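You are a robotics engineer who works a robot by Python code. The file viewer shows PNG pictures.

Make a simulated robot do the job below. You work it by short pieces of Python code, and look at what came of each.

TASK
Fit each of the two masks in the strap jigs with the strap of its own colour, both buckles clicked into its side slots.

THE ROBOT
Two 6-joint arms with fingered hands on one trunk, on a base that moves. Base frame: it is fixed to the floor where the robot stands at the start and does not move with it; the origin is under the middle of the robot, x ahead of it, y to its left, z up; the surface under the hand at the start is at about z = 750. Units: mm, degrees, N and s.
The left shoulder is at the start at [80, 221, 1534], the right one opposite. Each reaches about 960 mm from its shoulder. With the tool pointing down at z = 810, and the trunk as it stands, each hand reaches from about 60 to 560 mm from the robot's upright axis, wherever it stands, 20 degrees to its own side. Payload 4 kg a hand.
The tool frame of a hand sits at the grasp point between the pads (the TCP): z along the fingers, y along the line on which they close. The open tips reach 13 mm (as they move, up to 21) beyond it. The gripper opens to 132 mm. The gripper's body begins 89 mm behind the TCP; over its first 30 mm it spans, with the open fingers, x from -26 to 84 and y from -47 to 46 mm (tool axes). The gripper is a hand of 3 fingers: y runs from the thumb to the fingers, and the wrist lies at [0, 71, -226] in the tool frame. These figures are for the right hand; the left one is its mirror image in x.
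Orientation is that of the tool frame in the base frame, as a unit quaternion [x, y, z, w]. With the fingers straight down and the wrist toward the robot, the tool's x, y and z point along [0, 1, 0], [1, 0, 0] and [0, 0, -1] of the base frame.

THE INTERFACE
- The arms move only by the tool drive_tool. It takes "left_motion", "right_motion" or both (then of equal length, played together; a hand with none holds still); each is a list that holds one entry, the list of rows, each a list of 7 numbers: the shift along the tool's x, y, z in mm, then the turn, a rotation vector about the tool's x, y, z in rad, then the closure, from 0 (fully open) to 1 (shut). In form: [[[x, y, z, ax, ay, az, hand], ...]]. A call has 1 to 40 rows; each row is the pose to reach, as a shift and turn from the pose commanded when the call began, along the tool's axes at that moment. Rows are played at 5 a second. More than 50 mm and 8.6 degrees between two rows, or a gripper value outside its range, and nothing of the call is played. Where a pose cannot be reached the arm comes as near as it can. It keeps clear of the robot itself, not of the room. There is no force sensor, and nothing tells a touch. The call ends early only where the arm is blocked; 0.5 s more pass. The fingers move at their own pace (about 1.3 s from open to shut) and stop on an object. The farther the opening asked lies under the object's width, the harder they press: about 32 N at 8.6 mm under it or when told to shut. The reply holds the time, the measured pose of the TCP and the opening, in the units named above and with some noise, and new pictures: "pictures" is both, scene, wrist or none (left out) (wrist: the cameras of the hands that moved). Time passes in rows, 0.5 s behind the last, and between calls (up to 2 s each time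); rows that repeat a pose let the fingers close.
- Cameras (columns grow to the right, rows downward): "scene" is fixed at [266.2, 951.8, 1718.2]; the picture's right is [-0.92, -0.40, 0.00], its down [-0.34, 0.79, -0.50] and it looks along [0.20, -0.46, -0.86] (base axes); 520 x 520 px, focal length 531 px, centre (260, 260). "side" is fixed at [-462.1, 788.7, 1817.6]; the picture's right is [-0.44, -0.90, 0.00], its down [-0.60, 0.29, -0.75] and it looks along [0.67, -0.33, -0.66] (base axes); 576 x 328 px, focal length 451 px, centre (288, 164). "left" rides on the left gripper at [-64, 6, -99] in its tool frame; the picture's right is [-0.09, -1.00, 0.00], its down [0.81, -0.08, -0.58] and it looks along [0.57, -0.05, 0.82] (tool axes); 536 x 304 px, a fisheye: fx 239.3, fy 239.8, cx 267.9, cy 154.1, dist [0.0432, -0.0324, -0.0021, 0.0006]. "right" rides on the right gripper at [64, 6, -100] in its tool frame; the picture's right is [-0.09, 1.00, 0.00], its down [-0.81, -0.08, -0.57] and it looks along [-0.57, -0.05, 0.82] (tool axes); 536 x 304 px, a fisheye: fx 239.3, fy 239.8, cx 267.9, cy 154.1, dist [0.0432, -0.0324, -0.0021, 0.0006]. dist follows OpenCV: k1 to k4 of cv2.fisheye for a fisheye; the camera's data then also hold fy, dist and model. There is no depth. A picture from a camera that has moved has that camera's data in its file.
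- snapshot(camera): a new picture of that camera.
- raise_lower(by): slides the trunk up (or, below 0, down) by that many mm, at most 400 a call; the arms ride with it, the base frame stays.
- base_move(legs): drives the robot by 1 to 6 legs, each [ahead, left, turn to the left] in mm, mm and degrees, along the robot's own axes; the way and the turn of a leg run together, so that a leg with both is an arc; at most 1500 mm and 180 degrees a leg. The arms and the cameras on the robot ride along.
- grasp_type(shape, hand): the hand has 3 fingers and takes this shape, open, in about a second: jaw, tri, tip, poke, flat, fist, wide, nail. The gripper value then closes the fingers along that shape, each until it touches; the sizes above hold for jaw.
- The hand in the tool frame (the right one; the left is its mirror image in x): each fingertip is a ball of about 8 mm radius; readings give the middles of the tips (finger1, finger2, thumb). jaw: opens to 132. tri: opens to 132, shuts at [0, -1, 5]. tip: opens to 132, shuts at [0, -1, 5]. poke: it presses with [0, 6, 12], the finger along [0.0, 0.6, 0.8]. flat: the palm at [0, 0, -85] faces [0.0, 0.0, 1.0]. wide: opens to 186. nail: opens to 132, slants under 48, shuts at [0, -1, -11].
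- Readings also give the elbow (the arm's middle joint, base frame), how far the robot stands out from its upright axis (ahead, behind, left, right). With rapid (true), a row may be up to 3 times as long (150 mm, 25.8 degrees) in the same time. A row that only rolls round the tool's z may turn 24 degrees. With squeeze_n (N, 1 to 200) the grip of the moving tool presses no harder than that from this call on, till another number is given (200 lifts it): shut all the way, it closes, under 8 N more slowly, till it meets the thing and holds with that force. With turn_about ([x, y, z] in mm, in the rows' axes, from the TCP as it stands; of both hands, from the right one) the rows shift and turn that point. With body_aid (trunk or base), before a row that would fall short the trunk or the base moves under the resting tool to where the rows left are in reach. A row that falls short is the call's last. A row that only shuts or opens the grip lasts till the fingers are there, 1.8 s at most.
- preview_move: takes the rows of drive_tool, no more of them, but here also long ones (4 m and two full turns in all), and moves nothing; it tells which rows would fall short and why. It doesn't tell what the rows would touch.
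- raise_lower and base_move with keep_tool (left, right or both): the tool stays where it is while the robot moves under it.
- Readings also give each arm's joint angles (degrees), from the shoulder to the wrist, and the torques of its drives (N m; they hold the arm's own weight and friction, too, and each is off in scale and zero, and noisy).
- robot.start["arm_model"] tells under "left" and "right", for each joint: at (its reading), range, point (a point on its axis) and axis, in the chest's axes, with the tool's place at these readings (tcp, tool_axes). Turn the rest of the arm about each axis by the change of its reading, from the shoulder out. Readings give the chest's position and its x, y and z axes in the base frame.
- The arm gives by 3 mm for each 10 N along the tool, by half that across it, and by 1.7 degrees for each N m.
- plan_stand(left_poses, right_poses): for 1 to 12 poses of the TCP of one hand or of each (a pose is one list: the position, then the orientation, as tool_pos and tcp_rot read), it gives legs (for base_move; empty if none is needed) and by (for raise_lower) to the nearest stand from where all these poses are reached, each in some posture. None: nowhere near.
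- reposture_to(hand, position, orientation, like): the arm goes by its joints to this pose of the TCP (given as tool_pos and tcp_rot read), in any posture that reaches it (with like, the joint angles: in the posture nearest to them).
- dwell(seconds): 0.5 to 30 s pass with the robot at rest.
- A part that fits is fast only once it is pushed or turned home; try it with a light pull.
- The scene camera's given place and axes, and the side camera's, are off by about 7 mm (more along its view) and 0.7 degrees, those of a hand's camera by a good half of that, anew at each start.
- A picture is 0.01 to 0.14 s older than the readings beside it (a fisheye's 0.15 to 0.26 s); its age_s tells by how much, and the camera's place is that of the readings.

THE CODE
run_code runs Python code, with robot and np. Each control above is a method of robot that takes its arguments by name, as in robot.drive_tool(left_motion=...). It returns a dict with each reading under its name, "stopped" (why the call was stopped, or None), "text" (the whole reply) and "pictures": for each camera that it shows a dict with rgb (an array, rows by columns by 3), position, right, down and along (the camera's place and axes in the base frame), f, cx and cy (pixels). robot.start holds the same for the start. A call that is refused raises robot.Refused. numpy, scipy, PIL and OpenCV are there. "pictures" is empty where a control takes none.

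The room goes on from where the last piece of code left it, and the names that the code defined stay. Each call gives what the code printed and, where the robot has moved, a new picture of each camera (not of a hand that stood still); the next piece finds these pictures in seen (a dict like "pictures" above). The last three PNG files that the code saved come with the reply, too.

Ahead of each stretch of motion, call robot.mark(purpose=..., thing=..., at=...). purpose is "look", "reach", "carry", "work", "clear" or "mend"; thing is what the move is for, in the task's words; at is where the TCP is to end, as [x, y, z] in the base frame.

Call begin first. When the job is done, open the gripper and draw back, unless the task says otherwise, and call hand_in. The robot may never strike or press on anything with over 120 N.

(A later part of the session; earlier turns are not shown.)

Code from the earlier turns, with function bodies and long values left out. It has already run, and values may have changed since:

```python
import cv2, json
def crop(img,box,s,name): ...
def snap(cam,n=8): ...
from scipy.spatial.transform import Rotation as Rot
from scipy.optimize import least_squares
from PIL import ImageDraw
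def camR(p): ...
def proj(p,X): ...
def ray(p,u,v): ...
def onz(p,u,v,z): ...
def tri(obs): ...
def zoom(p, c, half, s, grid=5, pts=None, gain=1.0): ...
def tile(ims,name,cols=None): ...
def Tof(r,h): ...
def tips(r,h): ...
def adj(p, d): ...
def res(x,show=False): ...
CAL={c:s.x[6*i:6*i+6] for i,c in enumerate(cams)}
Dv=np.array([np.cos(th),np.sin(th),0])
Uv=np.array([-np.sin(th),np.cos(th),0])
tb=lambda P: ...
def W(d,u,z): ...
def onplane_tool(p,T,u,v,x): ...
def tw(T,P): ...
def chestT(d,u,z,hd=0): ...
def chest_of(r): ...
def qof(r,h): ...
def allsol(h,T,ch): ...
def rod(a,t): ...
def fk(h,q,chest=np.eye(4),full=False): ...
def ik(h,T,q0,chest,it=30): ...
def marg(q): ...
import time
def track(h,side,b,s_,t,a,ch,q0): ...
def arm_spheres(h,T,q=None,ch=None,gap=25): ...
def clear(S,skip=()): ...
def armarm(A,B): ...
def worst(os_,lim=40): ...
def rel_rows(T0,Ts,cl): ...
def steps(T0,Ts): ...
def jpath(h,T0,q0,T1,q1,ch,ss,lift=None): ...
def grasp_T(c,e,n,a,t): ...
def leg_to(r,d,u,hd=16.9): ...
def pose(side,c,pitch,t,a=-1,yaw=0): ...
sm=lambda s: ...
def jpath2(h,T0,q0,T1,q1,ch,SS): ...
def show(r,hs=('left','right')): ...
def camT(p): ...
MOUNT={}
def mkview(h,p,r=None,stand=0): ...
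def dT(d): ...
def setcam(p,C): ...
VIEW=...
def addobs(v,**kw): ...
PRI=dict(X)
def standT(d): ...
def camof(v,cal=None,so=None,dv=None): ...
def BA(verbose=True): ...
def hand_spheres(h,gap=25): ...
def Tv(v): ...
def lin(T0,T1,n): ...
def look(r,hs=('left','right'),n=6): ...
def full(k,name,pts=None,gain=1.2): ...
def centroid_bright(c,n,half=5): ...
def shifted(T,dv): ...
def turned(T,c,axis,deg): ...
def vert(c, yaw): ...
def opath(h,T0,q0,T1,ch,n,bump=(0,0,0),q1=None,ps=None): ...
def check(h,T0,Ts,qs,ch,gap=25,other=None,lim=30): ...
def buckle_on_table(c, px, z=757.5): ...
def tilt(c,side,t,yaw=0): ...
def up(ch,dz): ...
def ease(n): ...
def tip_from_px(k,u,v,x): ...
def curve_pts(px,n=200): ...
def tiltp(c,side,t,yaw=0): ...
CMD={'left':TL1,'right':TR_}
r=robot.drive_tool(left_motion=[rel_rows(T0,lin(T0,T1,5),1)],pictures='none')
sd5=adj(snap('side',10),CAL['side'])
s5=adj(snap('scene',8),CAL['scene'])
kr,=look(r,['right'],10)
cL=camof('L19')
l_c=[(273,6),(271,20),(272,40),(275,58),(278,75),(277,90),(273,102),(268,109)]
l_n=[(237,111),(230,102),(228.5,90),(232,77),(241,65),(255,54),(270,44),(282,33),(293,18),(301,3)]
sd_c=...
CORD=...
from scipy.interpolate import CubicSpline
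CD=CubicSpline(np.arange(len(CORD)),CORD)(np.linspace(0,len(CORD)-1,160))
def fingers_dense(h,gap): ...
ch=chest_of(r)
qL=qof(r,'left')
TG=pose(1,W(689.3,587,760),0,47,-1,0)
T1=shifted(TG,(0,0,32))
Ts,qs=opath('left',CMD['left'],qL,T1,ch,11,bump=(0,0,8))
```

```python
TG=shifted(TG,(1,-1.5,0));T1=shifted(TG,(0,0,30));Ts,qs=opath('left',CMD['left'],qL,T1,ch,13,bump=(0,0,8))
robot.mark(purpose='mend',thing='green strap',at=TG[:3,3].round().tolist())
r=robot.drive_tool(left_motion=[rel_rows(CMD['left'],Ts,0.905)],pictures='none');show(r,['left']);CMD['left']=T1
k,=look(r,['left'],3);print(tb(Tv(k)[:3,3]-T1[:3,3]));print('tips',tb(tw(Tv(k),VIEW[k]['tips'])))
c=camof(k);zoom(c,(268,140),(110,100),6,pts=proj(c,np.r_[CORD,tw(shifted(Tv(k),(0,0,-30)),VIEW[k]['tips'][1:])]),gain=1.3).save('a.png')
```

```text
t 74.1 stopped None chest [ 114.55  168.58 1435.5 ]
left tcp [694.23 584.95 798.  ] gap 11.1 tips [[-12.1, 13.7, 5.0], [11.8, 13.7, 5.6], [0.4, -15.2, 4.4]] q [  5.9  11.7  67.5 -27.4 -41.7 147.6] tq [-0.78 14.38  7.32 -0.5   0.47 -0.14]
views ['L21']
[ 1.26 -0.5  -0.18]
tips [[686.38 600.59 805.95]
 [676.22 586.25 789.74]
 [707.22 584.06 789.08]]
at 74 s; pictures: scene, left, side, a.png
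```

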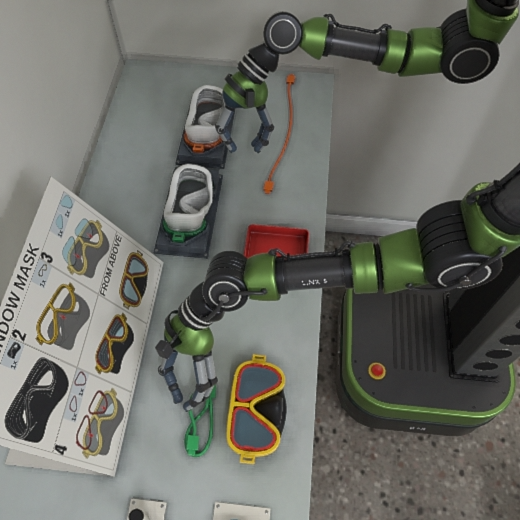

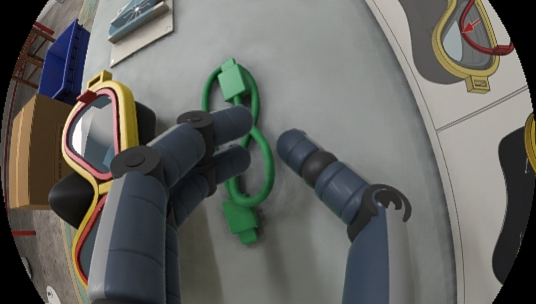

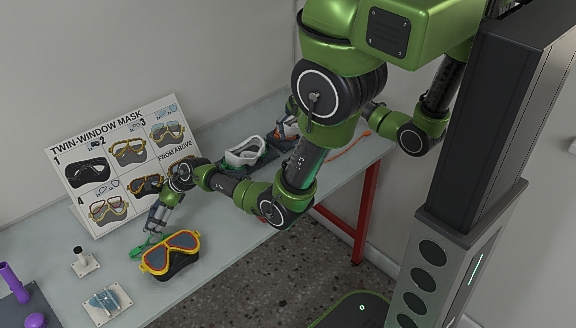

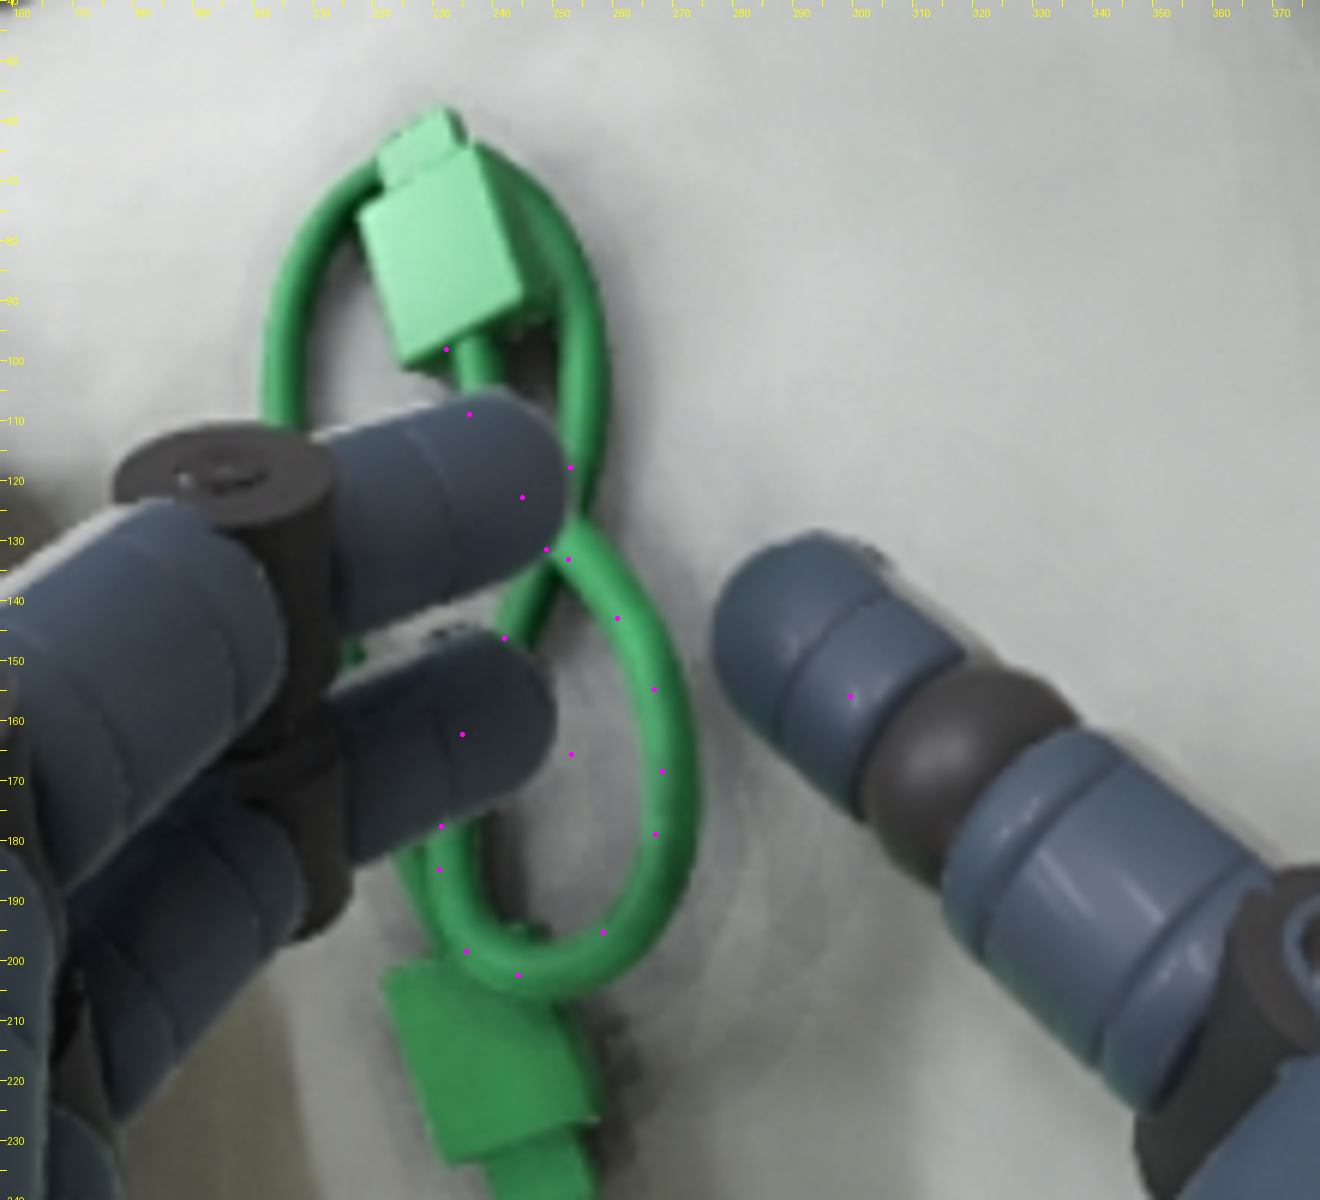

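```python
T0=CMD['left']
seq=[((0,0,-6),.905),((0,0,-16),.905),((0,0,-25),.905),((0,0,-30),.905),((0,0,-30.3),.905),((0,0,-30),.95),((0,0,-29),1),((0,0,-28.5),1),((0,0,-28.5),1)]
r=robot.drive_tool(left_motion=[rel_rows(T0,[shifted(T0,a) for a,b in seq],[b for a,b in seq])],pictures='wrist');show(r,['left']);T0=shifted(T0,seq[-1][0]);pA_=r['pictures']['left']
robot.mark(purpose='carry',thing='green strap',at=W(650,190,1120).round().tolist())
T1=shifted(T0,(0,0,55));r=robot.drive_tool(left_motion=[rel_rows(T0,lin(T0,T1,6),1)],pictures='wrist');show(r,['left']);CMD['left']=T1
tile([zoom(p_,(258,150),(90,110),5,gain=1.3) for p_ in(pA_,r['pictures']['left'])],'a.png')
```

```text
t 77.0 stopped None chest [ 114.46  168.61 1435.5 ]
left tcp [693.42 581.95 769.7 ] gap 0.1 tips [[-12.5, 2.0, 5.4], [11.5, 3.7, 6.0], [0.0, -4.5, 4.1]] q [  5.9  13.4  60.2 -30.7 -36.8 151.8] tq [-0.52 15.14  7.15 -0.51  0.42 -0.19]
t 79.0 stopped None chest [ 114.46  168.61 1435.5 ]
left tcp [694.7  585.12 825.4 ] gap 0.1 tips [[-11.9, 1.6, 6.6], [11.7, 3.2, 4.5], [0.5, -2.8, 4.3]] q [  6.   10.5  73.7 -24.9 -46.1 144.1] tq [-0.62 15.59  7.92 -0.61  0.43 -0.04]
at 79 s; pictures: scene, left, side, a.png
```

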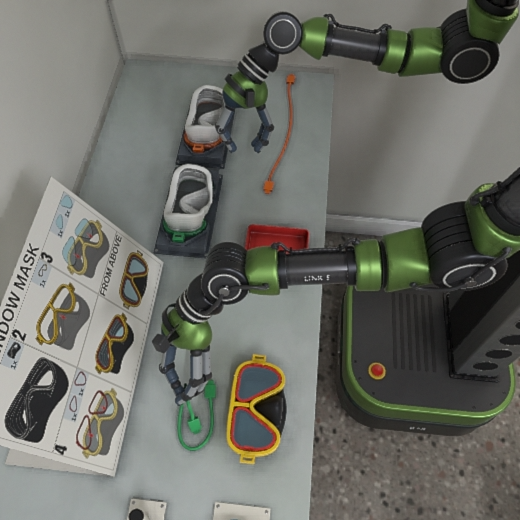

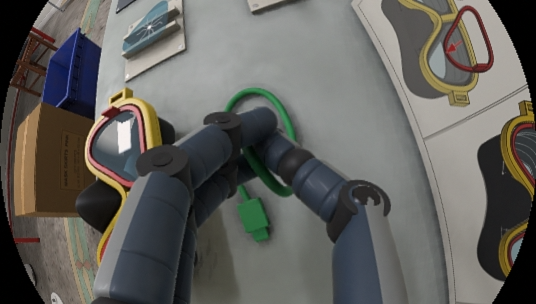

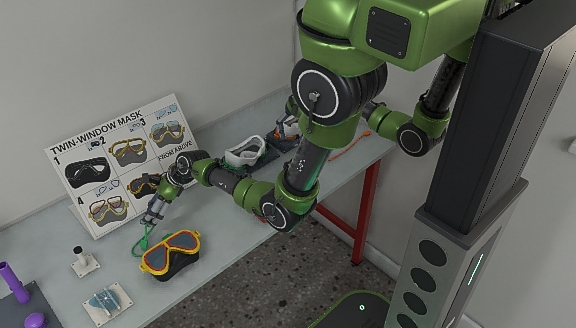

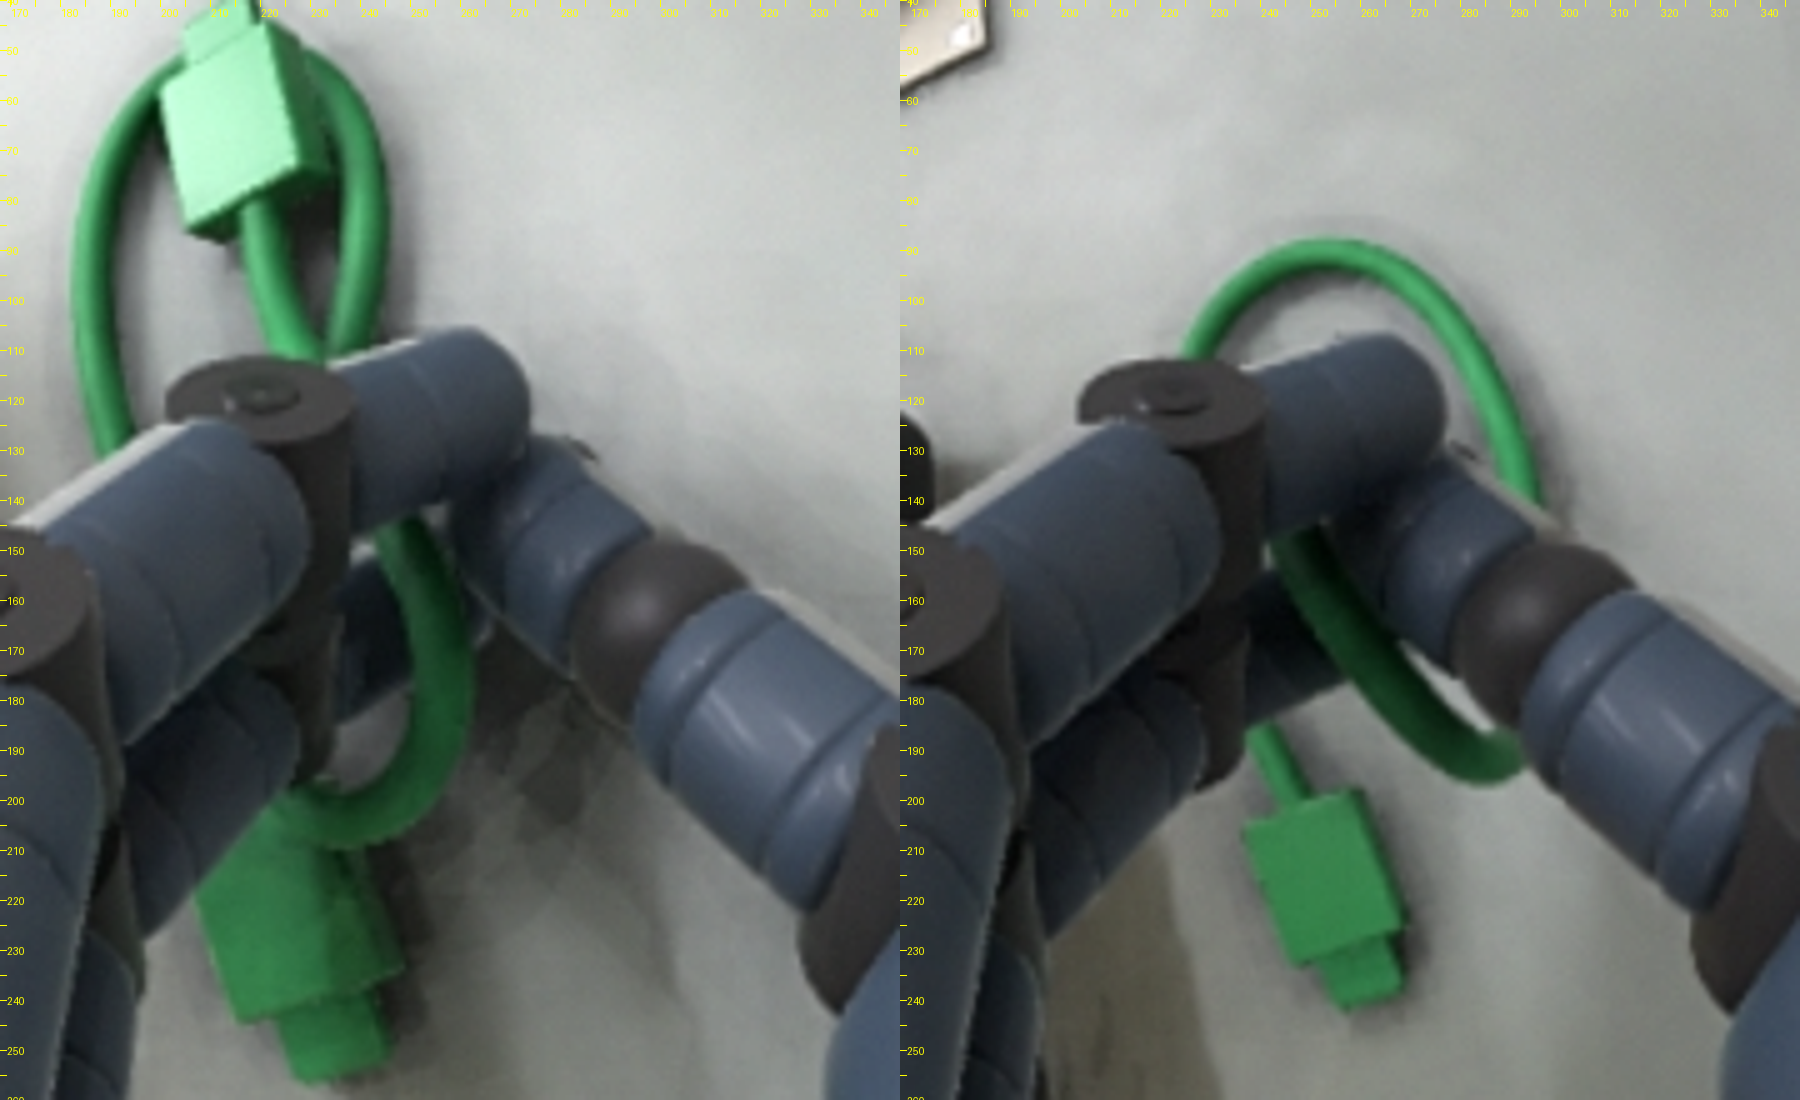

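```python
ch=chest_of(r);qL,qR=qof(r,'left'),qof(r,'right')
for t in(47,60,70):
  for ex in(0,8):
    c_=W(665,170,1125);T=turned(pose(1,c_,0,t),c_,Uv,ex);print(t,ex,ik('left',T,[-40,30,90,-60,-100,160],ch,60))
c_=W(665,172,1125);TL1=turned(pose(1,c_,0,60),c_,Uv,4)
n=28;q1,e=ik('left',TL1,[-40,30,90,-60,-100,160],ch,60)
TsL,qsL=opath('left',CMD['left'],qL,TL1,ch,n,q1=q1)
P0,P1=tb(CMD['left'][:3,3]),tb(TL1[:3,3]);s0=np.arange(1,n+1)/n;ssm=lambda x:(lambda y:3*y**2-2*y**3)(np.clip(x,0,1));q=qL;qsL=[]
for T,s in zip(TsL,s0):
    a,b=ssm(s/0.55),ssm((s-0.22)/0.78);T[:3,3]=W(P0[0]+(P1[0]-P0[0])*b,P0[1]+(P1[1]-P0[1])*b,P0[2]+(P1[2]-P0[2])*a);q,e=ik('left',T,q,ch);qsL.append(q)
qsL=np.array(qsL);B=arm_spheres('right',Tof(r,'right'),qR,ch,33);SA=check('left',CMD['left'],TsL,qsL,ch,gap=0,other=B,lim=60);print(qsL[::3].round(0),np.array([tb(T[:3,3]) for T in TsL[::3]]).round())
rowsL=rel_rows(CMD['left'],TsL,1)
pv=robot.preview_move(left_motion=[rowsL]);print(pv['text'])
```

```text
47 0 (array([ -41.99,   34.76,   88.39,  -45.61, -103.1 ,  165.26]), np.float64(6.470494127751593e-05))
47 8 (array([ -40.29,   38.03,   83.77,  -40.91, -107.47,  162.93]), np.float64(0.0002137776797855352))
60 0 (array([ -44.73,   36.09,   79.2 ,  -55.73, -101.97,  162.99]), np.float64(0.08591635468806316))
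60 8 (array([ -43.35,   38.85,   75.58,  -50.98, -105.77,  159.56]), np.float64(0.0001613317922305182))
70 0 (array([ -46.26,   37.08,   71.57,  -63.07, -101.12,  161.95]), np.float64(0.00027020820907020204))
70 8 (array([ -45.19,   39.31,   68.94,  -58.28, -104.36,  157.67]), np.float64(0.0003588199279556869))
left steps [32.  1.] joint margin 11.0 j7max 161.0 {'yellow': (52.9, 1), 'yellow2': (59.1, 1)} other 97
[[   6.   11.   73.  -25.  -46.  144.]
 [   6.   10.   82.  -23.  -54.  139.]
 [   5.   10.   95.  -21.  -67.  132.]
 [   0.   13.  105.  -25.  -81.  129.]
 [  -9.   18.  110.  -32.  -93.  129.]
 [ -20.   21.  108.  -40.  -98.  135.]
 [ -30.   25.  100.  -47. -101.  143.]
 [ -38.   30.   91.  -51. -103.  151.]
 [ -42.   35.   82.  -53. -104.  158.]
 [ -44.   37.   78.  -53. -104.  161.]] [[ 692.  586.  828.]
 [ 692.  586.  875.]
 [ 692.  584.  957.]
 [ 690.  552. 1045.]
 [ 687.  489. 1112.]
 [ 682.  409. 1132.]
 [ 677.  324. 1132.]
 [ 672.  248. 1132.]
 [ 669.  192. 1132.]
 [ 667.  171. 1132.]]
every row is in reach
left fingertips at the last pose, as now bent (base frame): [[589.0, 366.0, 1140.0], [582.0, 352.0, 1122.0], [591.0, 358.0, 1130.0]]
at 79 s; pictures: scene, side
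```

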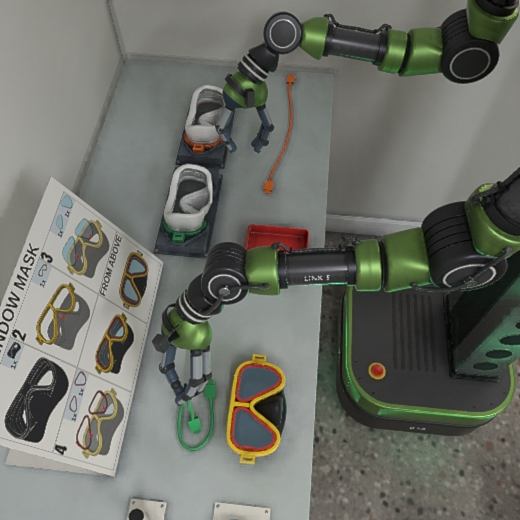

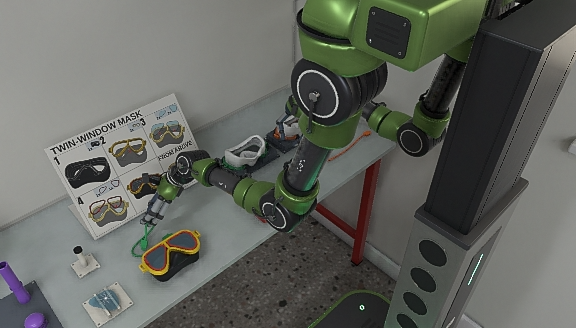

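```python
robot.mark(purpose='carry',thing='green strap',at=TL1[:3,3].round().tolist())
r=robot.drive_tool(left_motion=[rowsL],pictures='none');show(r);CMD['left']=TL1
for c_ in('right','left'):
    p_=robot.snapshot(camera=c_)['pictures'][c_];zoom(p_,(268,152),(268,152),2,grid=10,gain=1.2).save(c_+'.png')
```

```text
t 85.4 stopped None chest [ 113.48  167.44 1434.7 ]
left tcp [ 668.14  165.41 1134.6 ] gap 0.1 tips [[-12.1, 1.5, 5.8], [11.7, 3.2, 4.5], [-0.7, -2.1, 3.7]] q [ -44.5   37.3   78.1  -53.8 -104.1  161.1] tq [-1.59 21.81  7.38 -0.93  0.21 -0.2 ]
right tcp [651.82  53.21 863.4 ] gap 33.2 tips [[11.8, 25.2, 6.1], [-12.1, 25.3, 5.8], [-0.4, -25.9, 4.5]] q [ -0.2   2.   95.3  33.4 -59.  159. ] tq [-0.3  10.01  7.97  0.35  0.47  0.01]
at 86 s; pictures: scene, left, side, right.png, left.png
```

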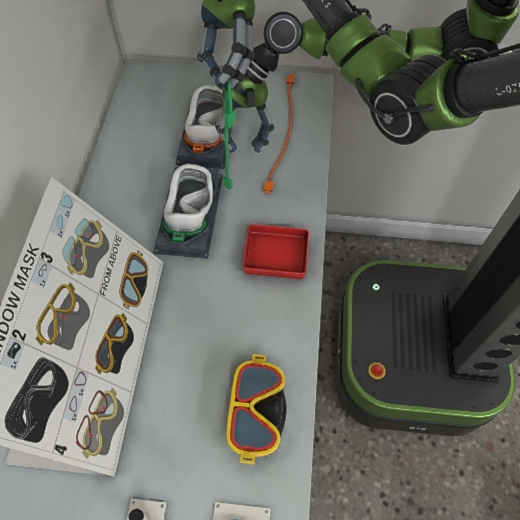

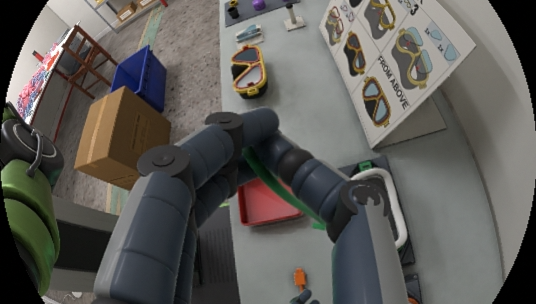

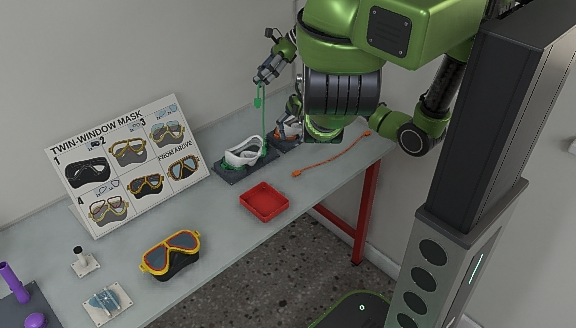

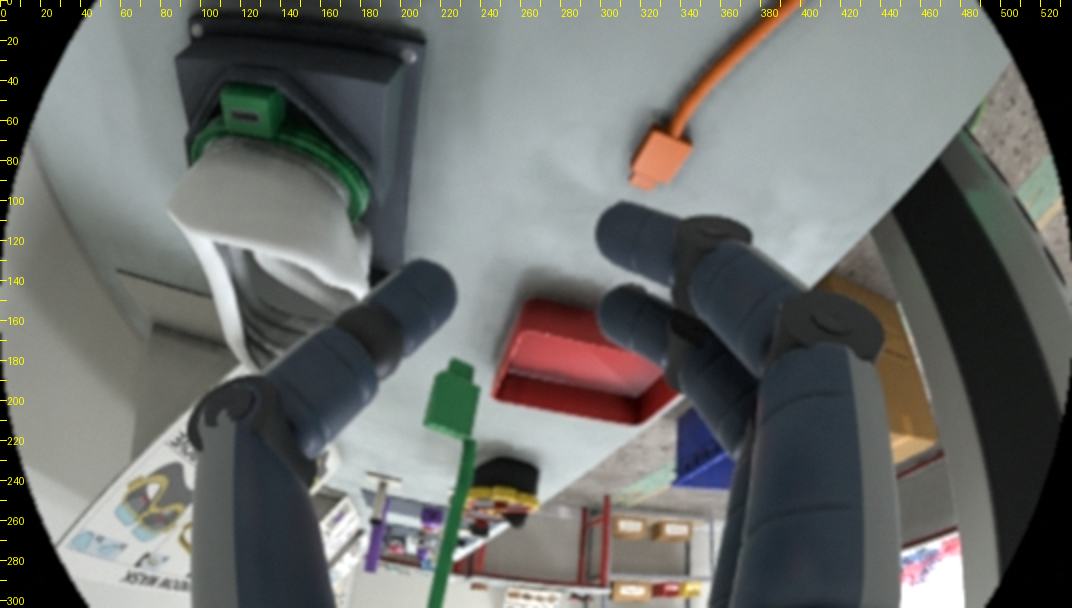

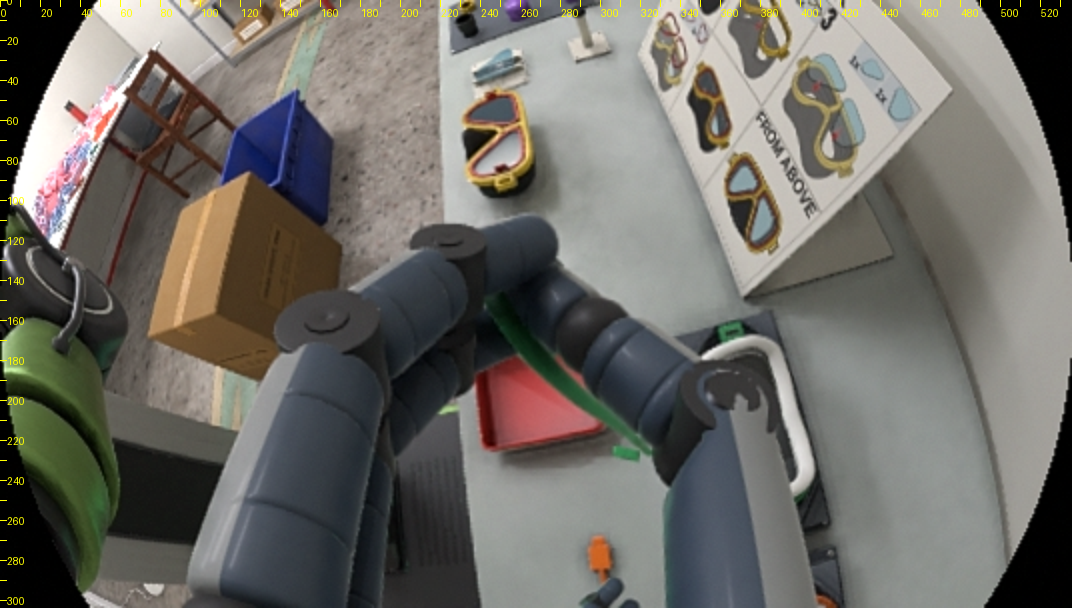

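```python
def gmask(img,col='g'):
    a=np.asarray(img,float);R_,G_,B_=a[...,0],a[...,1],a[...,2]
    return np.clip(((G_-(R_+B_)/2)/(G_+8)-0.12)/0.15,0,1) if col=='g' else np.clip(((R_-(G_+B_)/2)/(R_+8)-0.2)/0.2,0,1)
def cen(p,box,col='g'):
    x0,y0,x1,y1=box;m=gmask(p['rgb'],col)[y0:y1,x0:x1]
    mm=cv2.morphologyEx(m.astype(np.float32),cv2.MORPH_OPEN,np.ones((3,3) if p['f']>400 else (9,9),np.uint8))
    ys,xs=np.mgrid[y0:y1,x0:x1]+0.5;s=mm.sum()+1e-9;return round(float((mm*xs).sum()/s),1),round(float((mm*ys).sum()/s),1),round(float(s))
for i in range(8):
    r=robot.dwell(seconds=0.5)
    a=robot.snapshot(camera='right')['pictures']['right'];b=robot.snapshot(camera='scene')['pictures']['scene']
    print(r['time_s'],cen(a,(185,160,300,240)),cen(b,(218,172,250,200)))
```

```text
88.7 (232.5, 205.3, 709) (235.7, 183.6, 129)
89.5 (223.0, 201.4, 704) (237.8, 183.3, 129)
90.4 (212.2, 198.9, 722) (236.4, 182.9, 131)
91.3 (217.4, 201.0, 714) (228.7, 181.8, 126)
91.8 (230.9, 205.2, 712) (234.9, 182.9, 128)
92.7 (226.2, 203.1, 694) (237.0, 183.2, 130)
93.4 (213.9, 199.9, 734) (231.9, 182.4, 125)
94.3 (221.7, 201.7, 714) (229.5, 181.9, 125)
at 95 s; pictures: scene, side
```

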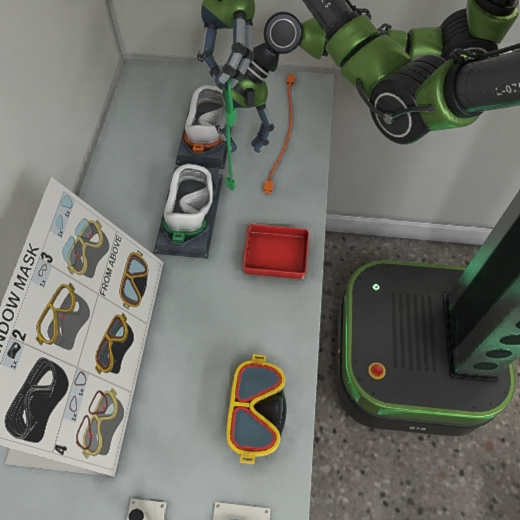

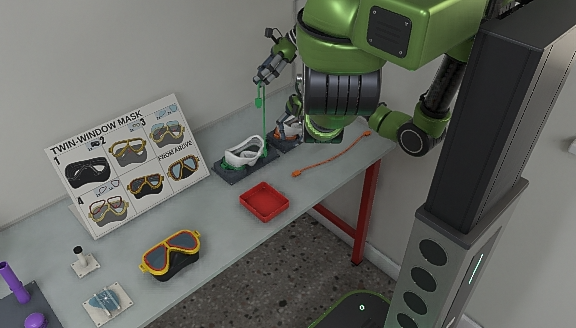

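```python
r=robot.dwell(seconds=25)
for i in range(6):
    r=robot.dwell(seconds=0.5)
    a=robot.snapshot(camera='right')['pictures']['right'];b=robot.snapshot(camera='scene')['pictures']['scene']
    print(r['time_s'],cen(a,(185,160,300,240)),cen(b,(218,172,250,200)))
```

```text
122.3 (222.0, 202.2, 714) (233.0, 182.5, 127)
122.8 (222.0, 202.2, 712) (233.0, 182.5, 126)
123.3 (222.0, 202.2, 713) (233.0, 182.5, 127)
123.9 (222.0, 202.1, 716) (233.0, 182.5, 126)
124.4 (222.0, 202.2, 712) (233.0, 182.5, 127)
124.9 (222.0, 202.2, 711) (233.0, 182.5, 127)
at 125 s; pictures: scene, side
```

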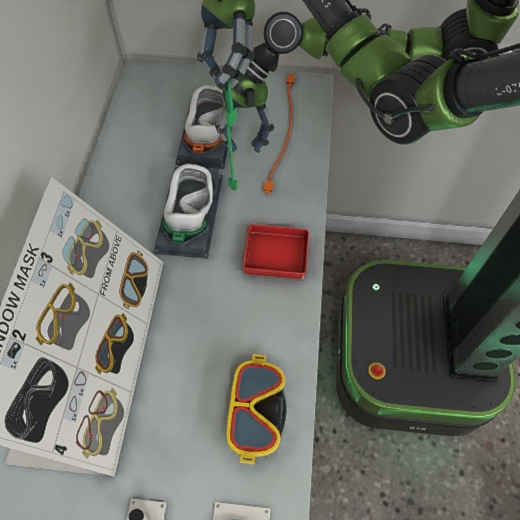

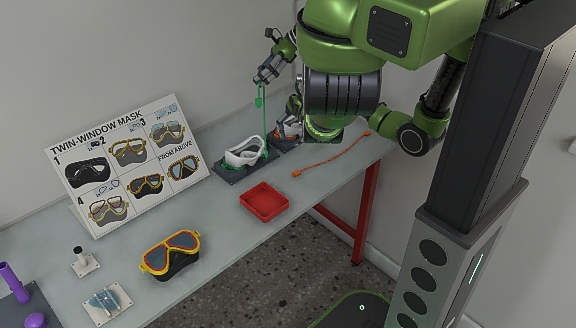

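```python
ks=look(r);s6=adj(snap('scene',8),CAL['scene']);sd6=adj(snap('side',8),CAL['side'])
cL,cR=camof(ks[0]),camof(ks[1])
tile([zoom(cR,(224,202),30,10,gain=1.2),zoom(cL,(313,226),20,15,gain=1.2),zoom(s6,(233,183),15,20,gain=1.2)],'a.png')
print(proj(cR,[PRI['gRs'],PRI['sc_gRf'],PRI['oLb']]),proj(cL,[PRI['gLs'],PRI['oLb']]))
tile([zoom(cR,(122,45),(42,42),8,gain=1.5,pts=proj(cR,[PRI['gRs']])),zoom(cR,(205,28),(21,21),16,gain=1.5,pts=proj(cR,[PRI['sc_gRf']])),zoom(cR,(330,78),(21,21),16,gain=1.2,pts=proj(cR,[PRI['oLb']])),zoom(cL,(365,165),(21,21),16,gain=1.5,pts=proj(cL,[PRI['gLs']])),zoom(cL,(300,276),(21,21),16,gain=1.2,pts=proj(cL,[PRI['oLb']]))],'b.png',3)
```

```text
views ['L22', 'R22']
[[121.74  57.49]
 [204.45  27.32]
 [328.92  78.34]] [[366.37 166.58]
 [299.92 279.07]]
at 125 s; pictures: a.png
```

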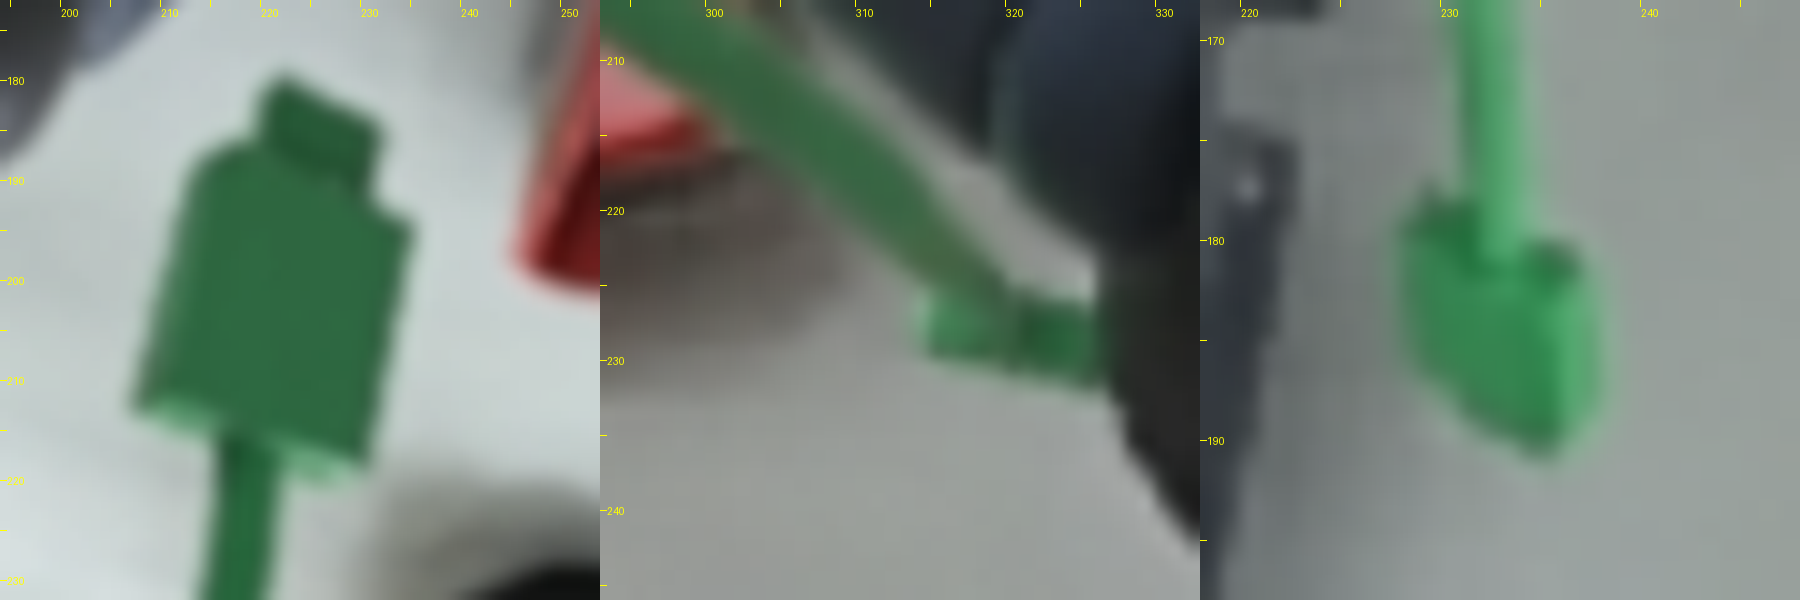

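```python
from scipy.ndimage import gaussian_filter
def frust(a0,b0,z0,a1,b1,z1):
    V=np.array([[sx*a,sy*b,z] for a,b,z in((a0,b0,z0),(a1,b1,z1)) for sx,sy in((-1,-1),(1,-1),(1,1),(-1,1))],float)
    F=[(0,1,2,3),(4,5,6,7),(0,1,5,4),(1,2,6,5),(2,3,7,6),(3,0,4,7)];return V,F
DIM=dict(w=19.2,t=6.2,l=23.5,tw=11.8,tt=2.8,tl=8.7,ch=1.6)
def buckle_parts(D=None,cord=6):
    # x width, y thickness, z along toward the cord; origin at the shoulder
    D=D or DIM
    return [frust(D['tw']/2-.9,D['tt']/2-.7,-D['tl'],D['tw']/2,D['tt']/2,-D['tl']+D['ch']),frust(D['tw']/2,D['tt']/2,-D['tl']+D['ch'],D['tw']/2,D['tt']/2,0),frust(D['w']/2,D['t']/2,0,D['w']/2,D['t']/2,D['l'])]
def render(cam,T,parts,roi,ss=6,order=None):
    x0,y0,x1,y1=roi;lab=np.zeros(((y1-y0)*ss,(x1-x0)*ss),np.uint8);o=np.array(cam['position']);ol=T[:3,:3].T@(o-T[:3,3])
    idx=order if order is not None else sorted(range(len(parts)),key=lambda i:-np.abs(np.clip(ol[2],parts[i][0][:,2].min(),parts[i][0][:,2].max())-ol[2]))
    for i in idx:
        V,F=parts[i];uv=(proj(cam,tw(T,V))-[x0,y0])*ss-0.5;c=V.mean(0)
        for j,f in enumerate(F):
            p=V[list(f)];n=np.cross(p[1]-p[0],p[2]-p[1]);n*=np.sign(n@(p.mean(0)-c))
            if n@(ol-p[0])>0:cv2.fillConvexPoly(lab,np.round(uv[list(f)]*16).astype(np.int32),1+i*6+j,8,4)
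    return lab
def covers(lab,labels,ss,sig):
    H,W_=lab.shape[0]//ss,lab.shape[1]//ss
    return np.array([gaussian_filter((lab==l).reshape(H,ss,W_,ss).mean((1,3)),sig,mode='nearest') for l in labels])
def finger_mask(k,roi,grow=1.5):
    # pixels covered by the hand's own distal links
    V=VIEW[k];c=setcam(V['p'],MOUNT[V['h']]@dT(CAL[V['h']]));x0,y0,x1,y1=roi;m=np.zeros((y1-y0,x1-x0),np.uint8)
    for tp,sg in zip(V.get('tipsv',V['tips']),(1,1,-1)):
        for s in np.linspace(0,1,8):
            p=np.array(tp)+s*np.array([0,sg*15,-20.]);u,v=proj(c,p)[0];rad=(8+1.5*s)*240/np.linalg.norm(p-c['position'])+grow
            cv2.circle(m,(int(round((u-x0-.5)*16)),int(round((v-y0-.5)*16))),int(rad*16),1,-1,8,4)
    return m>0
def prep(cam,T,sig,k=None,margin=4,excl=None,D=None):
    Vs=np.concatenate([p[0] for p in buckle_parts(D)]);uv=proj(cam,tw(T,Vs));H,W_=cam['rgb'].shape[:2]
    roi=(max(0,int(uv[:,0].min()-margin-2)),max(0,int(uv[:,1].min()-margin-2)),min(W_,int(uv[:,0].max()+margin+3)),min(H,int(uv[:,1].max()+margin+3)))
    lab=render(cam,T,buckle_parts(D),roi,2);m=(lab>0).reshape(roi[3]-roi[1],2,roi[2]-roi[0],2).any((1,3)).astype(np.uint8)
    valid=cv2.dilate(m,cv2.getStructuringElement(cv2.MORPH_ELLIPSE,(2*margin+1,)*2))>0
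    cm=np.zeros_like(m)
    for z in np.linspace(DIM['l']+1.5,DIM['l']+12,8):
        p=tw(T,[0,0,z])[0];u,v=proj(cam,p)[0];cv2.circle(cm,(int(u-roi[0]),int(v-roi[1])),int(np.ceil(3.6*cam['f']/np.linalg.norm(p-cam['position'])+.5)),1,-1)
    valid&=cm==0
    if k is not None:valid&=~finger_mask(k,roi)
    if excl is not None:
        ys,xs=np.mgrid[roi[1]:roi[3],roi[0]:roi[2]]+.5;valid&=~excl(xs,ys)
    return dict(cam=cam,roi=roi,valid=valid,sig=sig,img=np.asarray(cam['rgb'],float)[roi[1]:roi[3],roi[0]:roi[2]])
def view_res(d,T,parts,ss=6,col='g'):
    lab=render(d['cam'],T,parts,d['roi'],ss);labels=[l for l in np.unique(lab) if l]
    A=covers(lab,labels,ss,d['sig']);v=d['valid'];I=d['img']
    G=(I[...,1]-(I[...,0]+I[...,2])/2) if col=='g' else (I[...,0]-(I[...,1]+I[...,2])/2)
    tot=A.sum(0);ys,xs=np.mgrid[:I.shape[0],:I.shape[1]]/20.
    M=np.array([a[v] for a in A]+[(1-tot)[v],(tot*(xs-xs.mean()))[v],(tot*(ys-ys.mean()))[v],((1-tot)*(xs-xs.mean()))[v],((1-tot)*(ys-ys.mean()))[v]]).T
    Y=np.c_[G[v],0.35*I[v].mean(1)];n=len(A)
    mean=(tot[v]**2@Y)/(tot[v]**2).sum();Pm=np.c_[np.eye(n)*.35,np.zeros((n,5))]
    co=np.linalg.lstsq(np.r_[M,Pm],np.r_[Y,np.tile(mean*.35,(n,1))],rcond=None)[0]
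    return (M@co-Y).ravel()/4
def fit_buckle(views,T0,col='g',free=range(6),prior=None,dims=(),iters=2,verbose=True):
    T=T0.copy();D=dict(DIM);free=list(free);cm=np.eye(4);cm[2,3]=10
    for it in range(iters):
        ds=[prep(v[0],T,v[1],*v[2:],D=D) for v in views]
        def mk(x):
            d=np.zeros(6);d[free]=x[:len(free)];d[3:]*=0.06;D2=dict(D)
            for i,kk in enumerate(dims):D2[kk]+=x[len(free)+i]
            return T@cm@dT(d)@np.linalg.inv(cm),D2
        def f(x):
            T_,D2=mk(x);ps=buckle_parts(D2);rr=[view_res(d,T_,ps,col=col) for d in ds]
            if prior is not None:rr.append(prior(T_))
            return np.concatenate(rr)
        n=len(free)+len(dims);jac=lambda x:np.array([(f(x+e*.2)-f(x-e*.2))/.4 for e in np.eye(n)]).T
        s=least_squares(f,np.zeros(n),jac=jac,loss='soft_l1',max_nfev=12);T,D=mk(s.x)
    if verbose:
        sg=np.sqrt(np.diag(np.linalg.inv(s.jac.T@s.jac+1e-6*np.eye(n)))*2*s.cost/len(s.fun))*3;print('rms %.2f'%np.sqrt((s.fun**2).mean()),'sd',sg,{k:round(D[k],2) for k in dims})
    return T
def bT(c,x,z):
    x=np.array(x,float);z=np.array(z,float);z/=np.linalg.norm(z);x=x-z*(x@z);x/=np.linalg.norm(x);T=np.eye(4);T[:3,:3]=np.array([x,np.cross(z,x),z]).T;T[:3,3]=c;return T
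def overlay(cam,T,half=30,s=10,gain=1.3,extra=(),c=None):
    c=proj(cam,tw(T,[0,0,7]))[0] if c is None else c;im=zoom(cam,c,half,s,gain=gain);d=ImageDraw.Draw(im);hx,hy=(half,half) if np.isscalar(half) else half;o=np.array([int(c[0]-hx),int(c[1]-hy)])
    for TT,parts,colr in [(T,buckle_parts(),(255,0,255))]+list(extra):
        ol=TT[:3,:3].T@(np.array(cam['position'])-TT[:3,3])
        for V,F in parts:
            uv=(proj(cam,tw(TT,V))-o)*s
            for f in F:
                p=V[list(f)];n=np.cross(p[1]-p[0],p[2]-p[1]);n*=np.sign(n@(p.mean(0)-V.mean(0)))
                if n@(ol-p[0])>0 or len(F)==1:d.line([tuple(uv[i]) for i in list(f)+[f[0]]],fill=colr,width=1)
    return im
def desc(T):
    x,z=tb(T[:3,0]),tb(T[:3,2]);x=x*np.sign(x[0])
    print('shoulder',tb(T[:3,3]),'yaw %.1f'%np.degrees(np.arctan2(x[1],x[0])),'axis lean d %.1f u %.1f'%(np.degrees(np.arcsin(z[0])),np.degrees(np.arcsin(z[1]))))
t0=time.time()
Tb=bT(W(667.2,690.5,754.3),Dv,-Uv)
Tb=fit_buckle([(camof('L3'),.55),(camof('L4'),.55),(camof('L1'),.55)],Tb,free=[0,2,4],dims=['w','t','l','tw','tl'],iters=2);desc(Tb)
Y=Rot.from_euler('z',-7,degrees=True).as_matrix();Tb2=bT(W(663.5,688.5,754.3),Y@Dv,-Y@Uv)
Tb2=fit_buckle([(camof('L11'),.55)],Tb2,free=[0,2,4],dims=['w','t','l','tw','tl','tt'],iters=2);desc(Tb2);print(time.time()-t0)
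tile([overlay(camof('L4'),Tb,32),overlay(camof('L11'),Tb2,32)],'a.png')
```

```text
rms 0.88 sd [0.03 0.09 0.04 0.06 0.15 0.1  0.1  0.12] {'w': np.float64(18.95), 't': np.float64(6.95), 'l': np.float64(22.96), 'tw': np.float64(11.95), 'tl': np.float64(9.44)}
shoulder [667.45 690.36 754.3 ] yaw 0.2 axis lean d 0.2 u -89.8
rms 0.94 sd [0.02 0.06 0.03 0.05 0.21 0.12 0.07 0.1  0.21] {'w': np.float64(19.64), 't': np.float64(5.7), 'l': np.float64(23.95), 'tw': np.float64(11.87), 'tl': np.float64(8.98), 'tt': np.float64(3.95)}
shoulder [663.83 688.55 754.3 ] yaw -7.2 axis lean d -7.2 u -82.8
5.756906509399414
at 125 s; pictures: a.png
```

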